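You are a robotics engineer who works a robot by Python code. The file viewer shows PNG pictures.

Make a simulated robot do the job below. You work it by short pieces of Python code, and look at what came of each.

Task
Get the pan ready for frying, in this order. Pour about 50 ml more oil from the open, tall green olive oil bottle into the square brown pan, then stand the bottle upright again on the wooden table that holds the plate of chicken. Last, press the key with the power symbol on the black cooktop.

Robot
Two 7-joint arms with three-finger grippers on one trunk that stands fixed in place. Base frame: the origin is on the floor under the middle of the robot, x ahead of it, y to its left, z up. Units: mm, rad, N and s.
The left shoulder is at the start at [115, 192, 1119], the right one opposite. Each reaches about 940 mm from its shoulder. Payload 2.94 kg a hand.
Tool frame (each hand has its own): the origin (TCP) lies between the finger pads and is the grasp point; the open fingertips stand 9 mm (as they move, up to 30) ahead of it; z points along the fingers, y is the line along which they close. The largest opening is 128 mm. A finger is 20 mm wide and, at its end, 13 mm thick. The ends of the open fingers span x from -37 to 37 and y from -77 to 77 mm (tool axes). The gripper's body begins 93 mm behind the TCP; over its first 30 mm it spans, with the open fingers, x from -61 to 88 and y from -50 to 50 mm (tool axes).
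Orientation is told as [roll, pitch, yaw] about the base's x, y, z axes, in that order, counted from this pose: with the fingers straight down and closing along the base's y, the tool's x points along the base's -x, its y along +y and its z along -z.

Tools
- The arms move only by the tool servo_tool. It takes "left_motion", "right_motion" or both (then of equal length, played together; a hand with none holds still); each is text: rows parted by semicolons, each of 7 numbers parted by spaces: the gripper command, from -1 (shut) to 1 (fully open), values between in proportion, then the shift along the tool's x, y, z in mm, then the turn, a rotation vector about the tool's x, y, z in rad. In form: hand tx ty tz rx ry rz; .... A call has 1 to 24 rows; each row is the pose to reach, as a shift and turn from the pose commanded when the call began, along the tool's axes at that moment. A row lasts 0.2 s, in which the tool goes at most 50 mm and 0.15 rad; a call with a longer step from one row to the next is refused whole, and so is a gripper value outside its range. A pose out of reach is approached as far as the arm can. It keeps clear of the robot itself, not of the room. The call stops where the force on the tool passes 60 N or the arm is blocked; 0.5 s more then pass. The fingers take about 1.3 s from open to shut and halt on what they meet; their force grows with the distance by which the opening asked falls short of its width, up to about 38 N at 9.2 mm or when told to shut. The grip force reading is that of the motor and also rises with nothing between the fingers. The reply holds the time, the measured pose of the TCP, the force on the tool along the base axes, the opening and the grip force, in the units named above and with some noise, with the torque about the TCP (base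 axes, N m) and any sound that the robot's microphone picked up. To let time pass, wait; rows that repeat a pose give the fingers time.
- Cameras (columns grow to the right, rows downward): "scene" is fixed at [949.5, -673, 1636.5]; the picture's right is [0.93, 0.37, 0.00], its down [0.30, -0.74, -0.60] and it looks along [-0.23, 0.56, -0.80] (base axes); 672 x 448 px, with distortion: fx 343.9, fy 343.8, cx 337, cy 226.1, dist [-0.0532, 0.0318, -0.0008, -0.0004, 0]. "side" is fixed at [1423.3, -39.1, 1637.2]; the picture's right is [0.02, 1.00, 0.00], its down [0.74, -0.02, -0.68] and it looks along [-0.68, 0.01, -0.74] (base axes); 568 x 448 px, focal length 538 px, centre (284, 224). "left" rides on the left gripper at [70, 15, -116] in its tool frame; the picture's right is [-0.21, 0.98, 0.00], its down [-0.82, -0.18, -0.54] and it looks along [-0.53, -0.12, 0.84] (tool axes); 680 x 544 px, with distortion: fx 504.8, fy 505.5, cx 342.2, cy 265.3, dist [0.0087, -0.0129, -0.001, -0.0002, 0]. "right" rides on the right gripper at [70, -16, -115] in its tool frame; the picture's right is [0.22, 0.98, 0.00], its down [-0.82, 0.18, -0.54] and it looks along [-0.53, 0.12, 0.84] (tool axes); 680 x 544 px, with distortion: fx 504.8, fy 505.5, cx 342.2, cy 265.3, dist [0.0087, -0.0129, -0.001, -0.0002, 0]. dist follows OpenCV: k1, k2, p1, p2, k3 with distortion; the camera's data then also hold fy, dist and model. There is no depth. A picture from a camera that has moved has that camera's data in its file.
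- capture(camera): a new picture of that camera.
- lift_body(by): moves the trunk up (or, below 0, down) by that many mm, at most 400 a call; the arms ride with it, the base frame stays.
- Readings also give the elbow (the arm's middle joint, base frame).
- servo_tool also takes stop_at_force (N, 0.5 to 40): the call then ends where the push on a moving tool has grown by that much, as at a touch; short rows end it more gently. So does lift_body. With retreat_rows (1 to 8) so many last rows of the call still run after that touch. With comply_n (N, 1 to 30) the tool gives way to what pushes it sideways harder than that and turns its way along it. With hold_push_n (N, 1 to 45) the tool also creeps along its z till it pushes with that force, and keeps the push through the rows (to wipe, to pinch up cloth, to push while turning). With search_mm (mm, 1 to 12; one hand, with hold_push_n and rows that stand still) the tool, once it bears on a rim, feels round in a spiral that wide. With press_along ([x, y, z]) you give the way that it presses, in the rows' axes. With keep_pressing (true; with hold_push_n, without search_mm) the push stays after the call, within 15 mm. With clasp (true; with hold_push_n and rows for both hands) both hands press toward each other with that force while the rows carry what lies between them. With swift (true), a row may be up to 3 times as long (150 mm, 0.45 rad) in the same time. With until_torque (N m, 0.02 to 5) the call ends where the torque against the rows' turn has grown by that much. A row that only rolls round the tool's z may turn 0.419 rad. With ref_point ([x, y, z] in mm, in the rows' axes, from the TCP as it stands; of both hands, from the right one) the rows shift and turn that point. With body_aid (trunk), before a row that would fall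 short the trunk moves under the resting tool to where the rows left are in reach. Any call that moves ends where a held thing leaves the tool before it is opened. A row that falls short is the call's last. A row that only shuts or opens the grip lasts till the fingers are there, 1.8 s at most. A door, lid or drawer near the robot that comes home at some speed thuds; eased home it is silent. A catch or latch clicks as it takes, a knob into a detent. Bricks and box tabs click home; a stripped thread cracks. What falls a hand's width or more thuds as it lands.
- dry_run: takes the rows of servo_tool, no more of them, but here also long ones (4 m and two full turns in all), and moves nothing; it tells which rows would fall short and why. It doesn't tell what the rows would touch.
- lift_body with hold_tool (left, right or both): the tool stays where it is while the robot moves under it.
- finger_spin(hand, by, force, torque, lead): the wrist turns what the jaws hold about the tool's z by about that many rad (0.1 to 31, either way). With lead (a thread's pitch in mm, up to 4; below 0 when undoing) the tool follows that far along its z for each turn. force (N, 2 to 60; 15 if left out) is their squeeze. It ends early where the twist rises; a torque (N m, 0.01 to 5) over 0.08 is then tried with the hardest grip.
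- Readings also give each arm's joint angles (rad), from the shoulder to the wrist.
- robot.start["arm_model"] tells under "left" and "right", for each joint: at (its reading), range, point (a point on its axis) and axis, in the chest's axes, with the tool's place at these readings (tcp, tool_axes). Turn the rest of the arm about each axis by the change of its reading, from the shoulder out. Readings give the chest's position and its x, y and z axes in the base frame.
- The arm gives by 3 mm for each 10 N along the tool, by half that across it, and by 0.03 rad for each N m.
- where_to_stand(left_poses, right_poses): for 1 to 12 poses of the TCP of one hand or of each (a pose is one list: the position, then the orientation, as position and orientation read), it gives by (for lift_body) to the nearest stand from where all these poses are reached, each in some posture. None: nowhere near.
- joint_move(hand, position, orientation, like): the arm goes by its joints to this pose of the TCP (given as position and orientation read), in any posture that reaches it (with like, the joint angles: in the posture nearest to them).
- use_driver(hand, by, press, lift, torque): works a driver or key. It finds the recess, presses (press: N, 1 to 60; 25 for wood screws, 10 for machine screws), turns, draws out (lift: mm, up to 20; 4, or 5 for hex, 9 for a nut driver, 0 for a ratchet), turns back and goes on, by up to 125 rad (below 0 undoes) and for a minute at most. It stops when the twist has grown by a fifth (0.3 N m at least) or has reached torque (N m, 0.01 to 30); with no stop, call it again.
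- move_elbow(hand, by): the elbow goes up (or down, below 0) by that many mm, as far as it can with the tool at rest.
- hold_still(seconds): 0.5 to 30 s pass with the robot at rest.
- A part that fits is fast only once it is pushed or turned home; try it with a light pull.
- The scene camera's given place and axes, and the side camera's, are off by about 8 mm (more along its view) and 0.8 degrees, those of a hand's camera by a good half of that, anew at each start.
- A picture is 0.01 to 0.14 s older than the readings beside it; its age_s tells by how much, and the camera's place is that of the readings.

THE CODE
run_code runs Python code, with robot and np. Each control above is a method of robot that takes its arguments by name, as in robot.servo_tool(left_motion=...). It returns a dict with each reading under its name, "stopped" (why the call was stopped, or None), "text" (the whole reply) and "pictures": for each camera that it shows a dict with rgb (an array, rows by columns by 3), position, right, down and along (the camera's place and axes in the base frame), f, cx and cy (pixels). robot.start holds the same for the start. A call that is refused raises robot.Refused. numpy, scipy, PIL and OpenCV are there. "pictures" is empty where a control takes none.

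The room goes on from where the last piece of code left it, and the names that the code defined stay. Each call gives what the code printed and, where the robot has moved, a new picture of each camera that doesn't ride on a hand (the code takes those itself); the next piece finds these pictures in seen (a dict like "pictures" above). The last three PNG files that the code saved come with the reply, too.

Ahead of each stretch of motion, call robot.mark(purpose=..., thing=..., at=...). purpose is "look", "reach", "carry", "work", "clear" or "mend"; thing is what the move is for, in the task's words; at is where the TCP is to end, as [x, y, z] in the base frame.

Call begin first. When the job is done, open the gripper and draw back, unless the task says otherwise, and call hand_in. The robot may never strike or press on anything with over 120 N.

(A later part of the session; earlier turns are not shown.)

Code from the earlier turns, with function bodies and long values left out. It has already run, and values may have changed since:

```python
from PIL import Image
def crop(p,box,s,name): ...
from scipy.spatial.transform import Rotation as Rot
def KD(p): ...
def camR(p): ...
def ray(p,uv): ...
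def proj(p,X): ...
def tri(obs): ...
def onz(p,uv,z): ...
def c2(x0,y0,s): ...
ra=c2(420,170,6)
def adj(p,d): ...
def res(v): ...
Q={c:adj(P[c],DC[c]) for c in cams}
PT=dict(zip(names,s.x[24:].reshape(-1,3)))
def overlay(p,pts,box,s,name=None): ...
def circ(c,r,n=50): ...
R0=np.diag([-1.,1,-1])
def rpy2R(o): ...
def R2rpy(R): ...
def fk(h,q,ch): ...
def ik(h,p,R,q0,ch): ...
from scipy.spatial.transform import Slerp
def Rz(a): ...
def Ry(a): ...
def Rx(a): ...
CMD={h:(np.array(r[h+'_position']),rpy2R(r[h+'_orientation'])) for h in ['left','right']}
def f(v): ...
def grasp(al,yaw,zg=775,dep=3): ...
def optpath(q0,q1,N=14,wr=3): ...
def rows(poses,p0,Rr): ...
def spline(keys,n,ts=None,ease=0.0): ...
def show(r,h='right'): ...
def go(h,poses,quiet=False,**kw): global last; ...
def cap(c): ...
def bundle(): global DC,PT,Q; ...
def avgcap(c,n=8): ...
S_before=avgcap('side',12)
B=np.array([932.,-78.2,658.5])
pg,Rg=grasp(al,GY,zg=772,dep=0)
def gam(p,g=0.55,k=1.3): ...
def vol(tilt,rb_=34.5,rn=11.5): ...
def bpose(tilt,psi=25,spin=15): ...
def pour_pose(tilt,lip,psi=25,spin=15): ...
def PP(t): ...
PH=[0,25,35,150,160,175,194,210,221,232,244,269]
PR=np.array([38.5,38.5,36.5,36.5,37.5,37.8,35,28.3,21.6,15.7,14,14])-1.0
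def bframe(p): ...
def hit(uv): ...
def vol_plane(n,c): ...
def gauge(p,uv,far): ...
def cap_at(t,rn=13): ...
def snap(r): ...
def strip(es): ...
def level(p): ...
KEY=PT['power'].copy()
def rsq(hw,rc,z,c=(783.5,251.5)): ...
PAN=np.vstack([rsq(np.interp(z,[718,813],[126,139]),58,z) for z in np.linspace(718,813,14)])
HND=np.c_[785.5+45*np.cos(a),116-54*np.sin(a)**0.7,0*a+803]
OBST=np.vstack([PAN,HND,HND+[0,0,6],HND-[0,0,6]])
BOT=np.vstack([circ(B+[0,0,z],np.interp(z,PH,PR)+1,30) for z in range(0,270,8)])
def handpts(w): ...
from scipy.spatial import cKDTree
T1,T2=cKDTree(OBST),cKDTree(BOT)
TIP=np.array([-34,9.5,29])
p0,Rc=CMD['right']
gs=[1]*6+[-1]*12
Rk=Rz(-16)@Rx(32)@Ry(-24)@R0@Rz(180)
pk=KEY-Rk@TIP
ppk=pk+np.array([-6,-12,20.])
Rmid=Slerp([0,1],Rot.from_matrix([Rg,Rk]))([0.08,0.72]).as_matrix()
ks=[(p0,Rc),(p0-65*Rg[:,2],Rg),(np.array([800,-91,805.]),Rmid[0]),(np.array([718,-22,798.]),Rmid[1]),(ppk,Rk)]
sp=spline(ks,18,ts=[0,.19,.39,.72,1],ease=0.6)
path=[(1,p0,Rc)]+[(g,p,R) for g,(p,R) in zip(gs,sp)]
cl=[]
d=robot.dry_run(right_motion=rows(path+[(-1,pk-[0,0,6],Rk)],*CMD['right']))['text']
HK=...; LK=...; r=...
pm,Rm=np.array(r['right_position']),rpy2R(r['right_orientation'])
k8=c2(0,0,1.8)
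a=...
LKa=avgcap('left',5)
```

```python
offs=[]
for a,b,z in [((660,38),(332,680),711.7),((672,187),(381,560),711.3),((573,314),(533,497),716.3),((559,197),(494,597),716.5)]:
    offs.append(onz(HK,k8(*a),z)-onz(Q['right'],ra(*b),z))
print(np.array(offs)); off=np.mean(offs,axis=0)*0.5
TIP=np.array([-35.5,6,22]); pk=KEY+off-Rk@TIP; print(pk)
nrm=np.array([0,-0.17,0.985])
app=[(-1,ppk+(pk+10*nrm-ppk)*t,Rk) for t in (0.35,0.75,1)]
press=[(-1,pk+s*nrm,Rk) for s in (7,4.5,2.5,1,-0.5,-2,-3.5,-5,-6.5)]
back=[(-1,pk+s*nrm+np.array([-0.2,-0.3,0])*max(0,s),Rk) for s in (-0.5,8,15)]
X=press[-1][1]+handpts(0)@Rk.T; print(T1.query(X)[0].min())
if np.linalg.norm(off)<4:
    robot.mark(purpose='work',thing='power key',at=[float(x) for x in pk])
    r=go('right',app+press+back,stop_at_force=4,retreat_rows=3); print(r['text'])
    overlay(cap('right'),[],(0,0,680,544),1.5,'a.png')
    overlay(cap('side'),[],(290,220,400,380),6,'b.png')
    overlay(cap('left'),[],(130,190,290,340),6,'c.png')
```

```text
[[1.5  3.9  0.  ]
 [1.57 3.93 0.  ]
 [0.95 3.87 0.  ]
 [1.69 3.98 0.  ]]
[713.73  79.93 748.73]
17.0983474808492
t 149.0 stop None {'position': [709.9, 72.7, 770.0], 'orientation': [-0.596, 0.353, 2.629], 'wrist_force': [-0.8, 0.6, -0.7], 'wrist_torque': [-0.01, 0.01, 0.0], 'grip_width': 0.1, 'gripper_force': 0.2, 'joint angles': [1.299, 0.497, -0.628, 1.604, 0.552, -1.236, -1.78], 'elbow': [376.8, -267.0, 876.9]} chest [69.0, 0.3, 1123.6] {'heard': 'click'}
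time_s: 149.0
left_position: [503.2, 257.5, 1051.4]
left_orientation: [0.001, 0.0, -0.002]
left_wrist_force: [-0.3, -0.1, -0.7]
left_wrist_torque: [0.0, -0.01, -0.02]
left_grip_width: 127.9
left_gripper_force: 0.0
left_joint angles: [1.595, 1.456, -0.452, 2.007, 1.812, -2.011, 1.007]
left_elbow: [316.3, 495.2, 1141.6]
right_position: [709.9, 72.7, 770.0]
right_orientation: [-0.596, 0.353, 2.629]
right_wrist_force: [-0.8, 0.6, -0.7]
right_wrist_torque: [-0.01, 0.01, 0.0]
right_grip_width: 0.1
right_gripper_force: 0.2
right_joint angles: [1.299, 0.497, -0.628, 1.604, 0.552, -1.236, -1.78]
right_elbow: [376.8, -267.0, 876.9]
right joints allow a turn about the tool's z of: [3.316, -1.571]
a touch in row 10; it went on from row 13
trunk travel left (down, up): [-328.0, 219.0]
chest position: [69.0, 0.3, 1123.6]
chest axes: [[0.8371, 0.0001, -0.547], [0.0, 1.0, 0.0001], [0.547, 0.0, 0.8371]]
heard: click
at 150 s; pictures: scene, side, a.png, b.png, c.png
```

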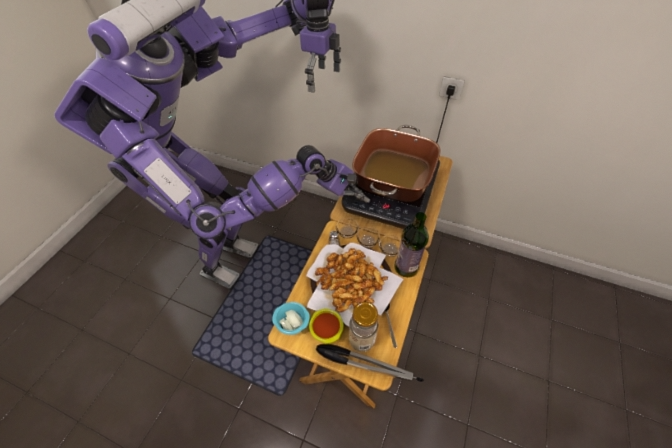

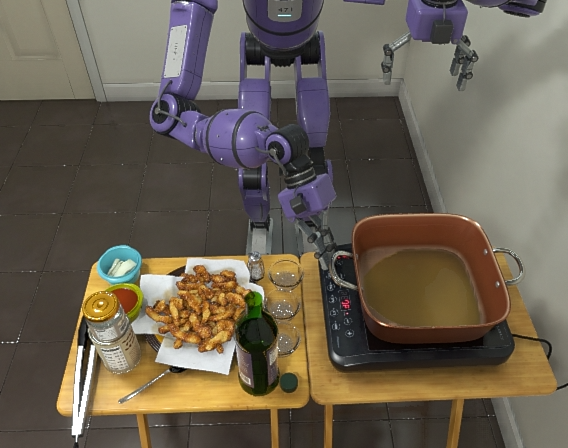

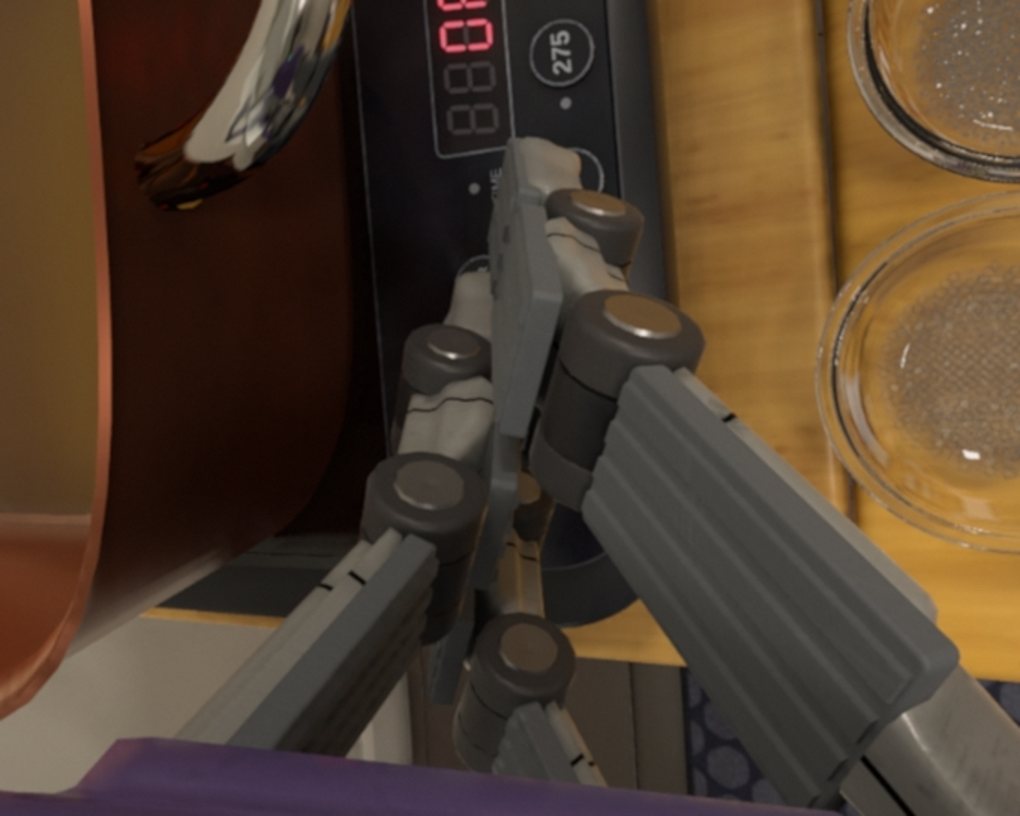

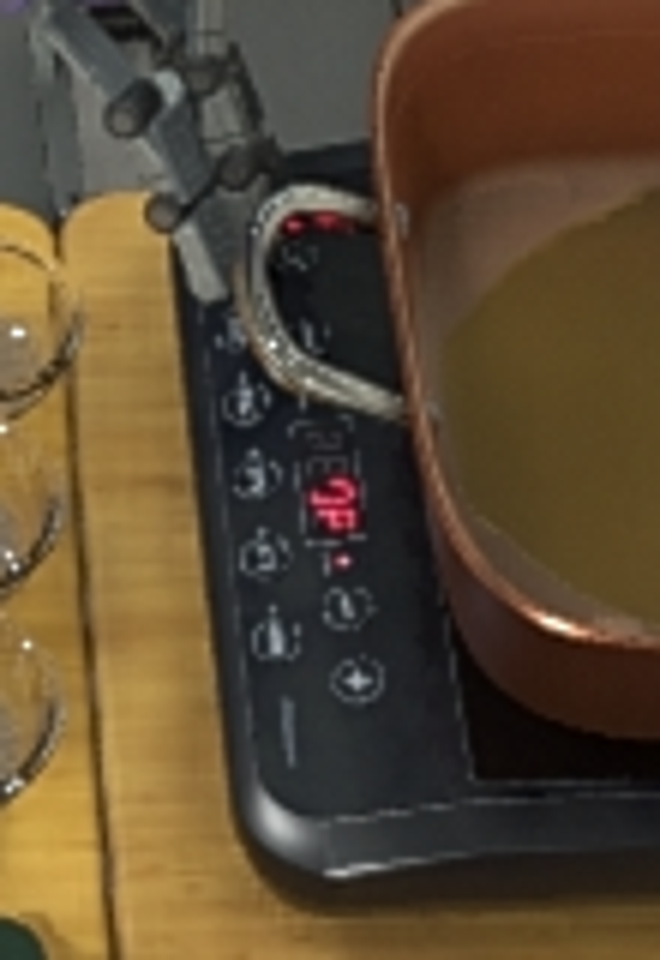

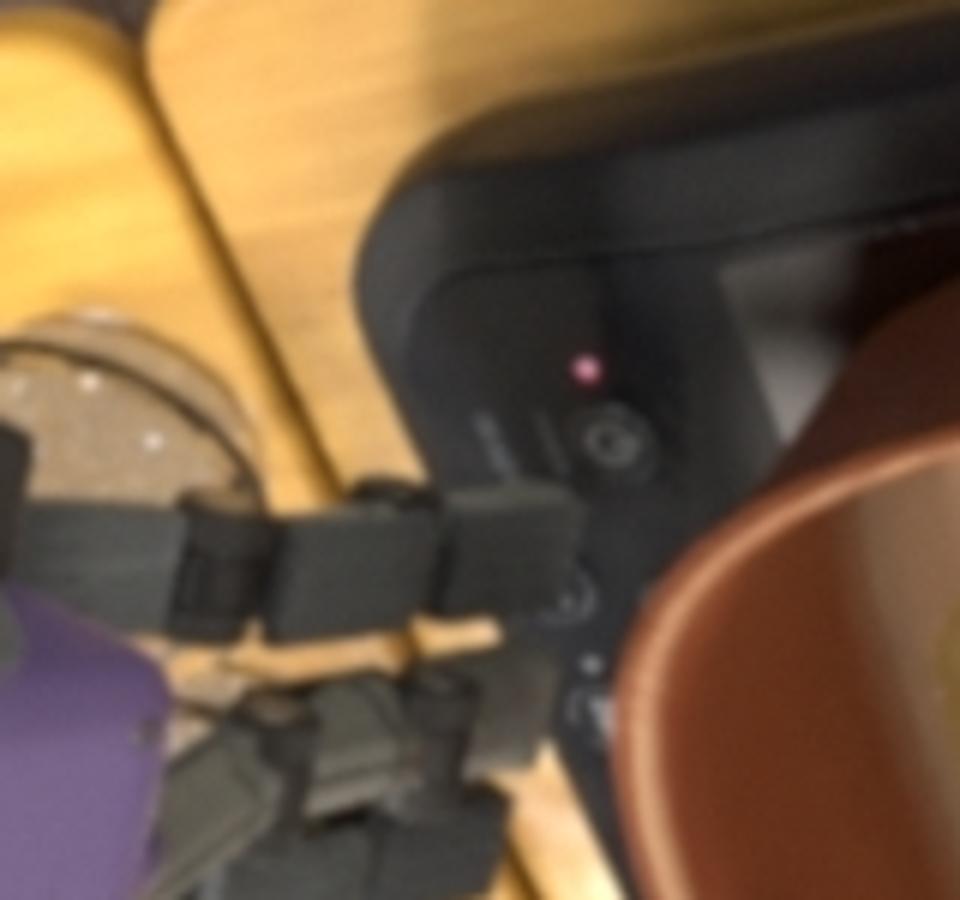

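```python
CMD['right']=(np.array(r['right_position']),Rk)
p0=CMD['right'][0]; pe=np.array([625,-85,935.])
sp=spline([(p0,Rk),(p0+[-30,-55,40],Rk),(pe,Rk)],10,ts=[0,.33,1],ease=0.7)
path=[(-1 if i<3 else 1,p,R) for i,(p,R) in enumerate(sp)]
cl=[round(T1.query(p+handpts(np.interp(i,[2,8.5],[0,128]))@R.T)[0].min()) for i,(p,R) in enumerate(sp)]; print(cl)
d=robot.dry_run(right_motion=rows(path,*CMD['right']))['text']; print(d)
if 'every' in d and min(cl)>15:
    robot.mark(purpose='clear',thing='power key',at=[float(x) for x in pe])
    r=go('right',path)
    S_after=avgcap('side',6)
    Image.fromarray(np.vstack([overlay(x,[],(40,200,568,448),2.6) for x in (S_before,S_after)])).save('a.png')
    Image.fromarray(np.hstack([overlay(gam(x,0.6,2.2),[],(225,285,290,405),9) for x in (S_before,S_after)])).save('b.png')
    overlay(cap('right'),[],(0,0,680,544),1.6,'c.png')
```

```text
[27, 37, 47, 61, 80, 105, 136, 165, 190, 205]
every row is in reach
t 154.5 stop None {'position': [625.9, -86.2, 936.5], 'orientation': [-0.603, 0.351, 2.634], 'wrist_force': [-0.8, 0.1, 0.6], 'wrist_torque': [0.0, 0.0, -0.04], 'grip_width': 127.6, 'gripper_force': 0.0, 'joint angles': [1.206, 0.897, -0.279, 2.14, 0.951, -1.562, -1.74], 'elbow': [345.9, -406.9, 936.9]} chest [69.0, 0.3, 1123.6] {}
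at 155 s; pictures: scene, side, a.png, b.png, c.png
```

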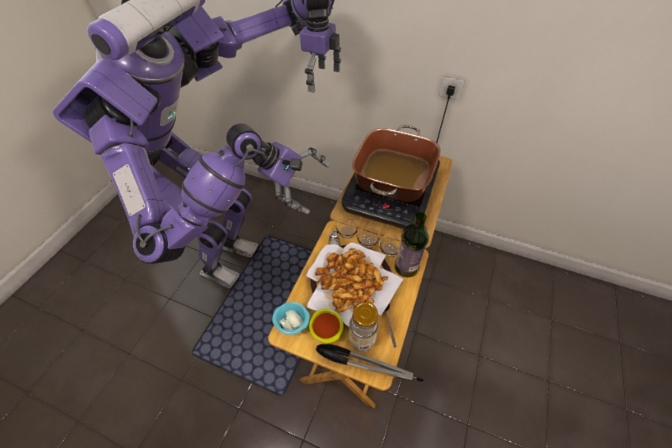

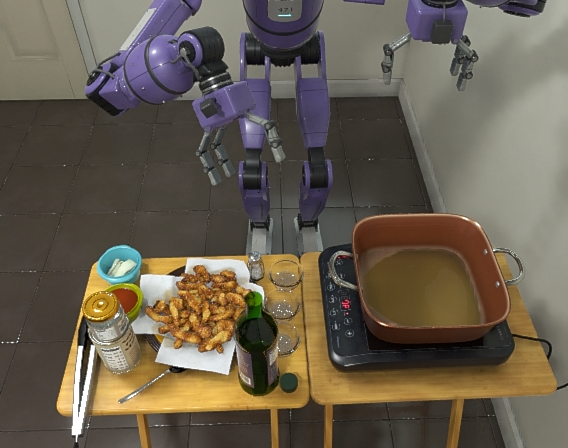

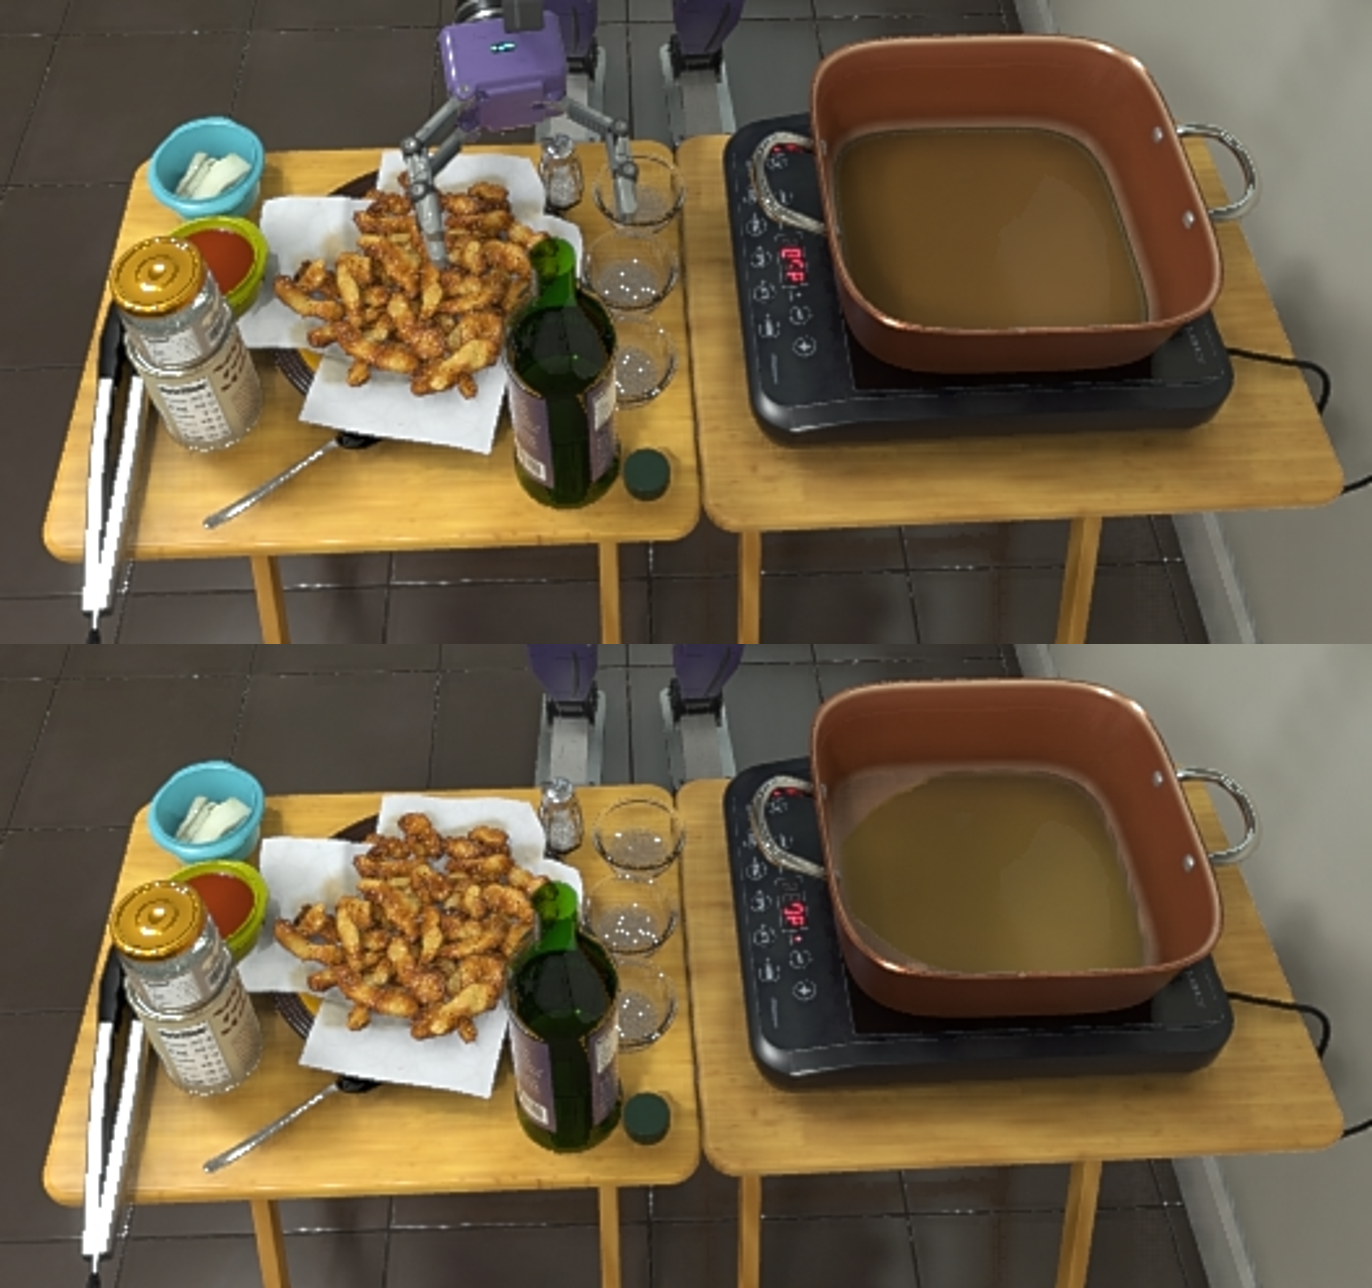

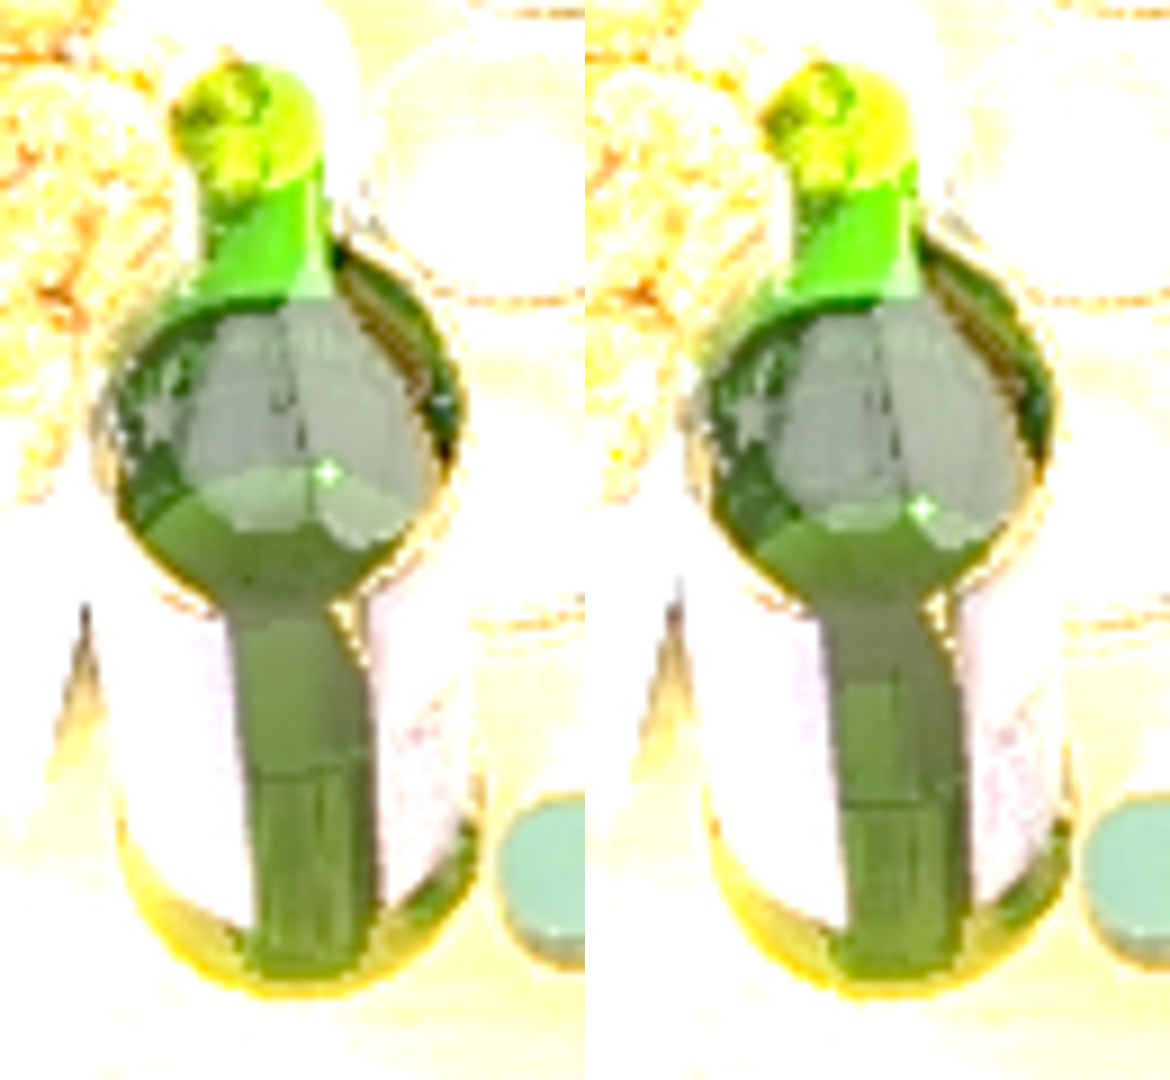

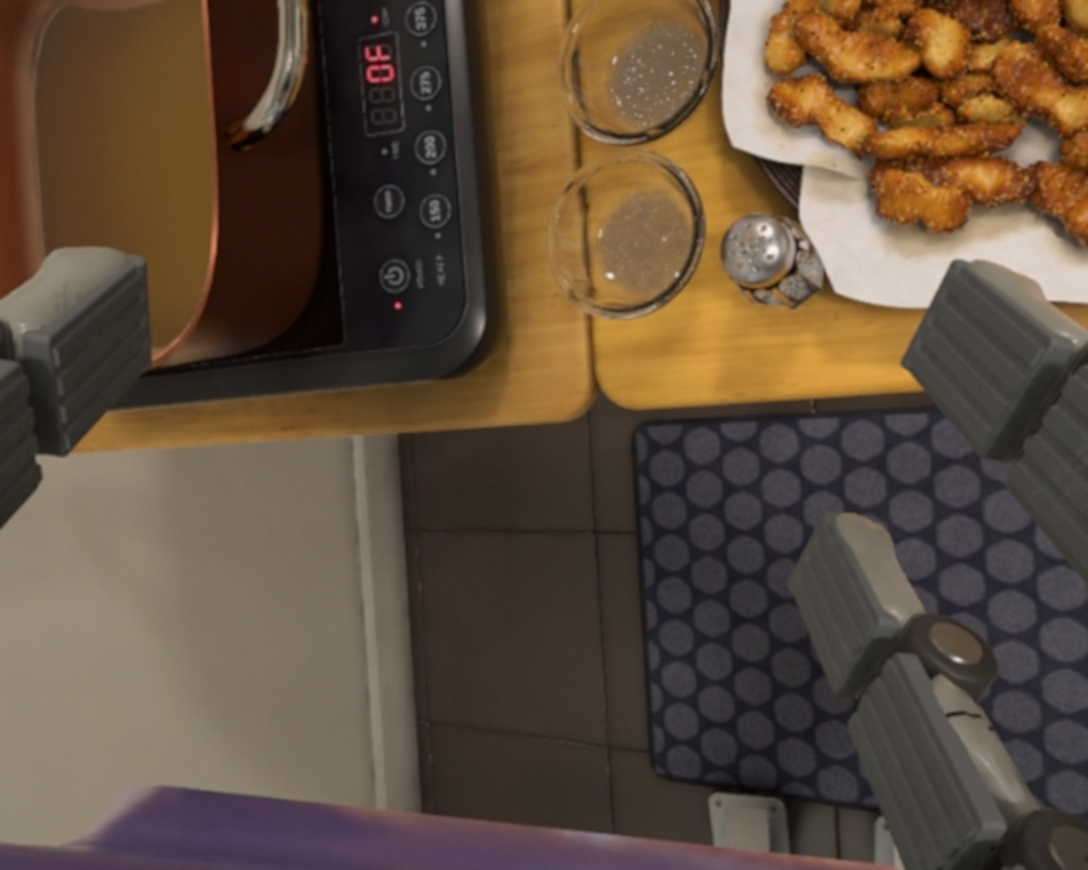

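Request:
hand_in()

```text
Handed in.
```

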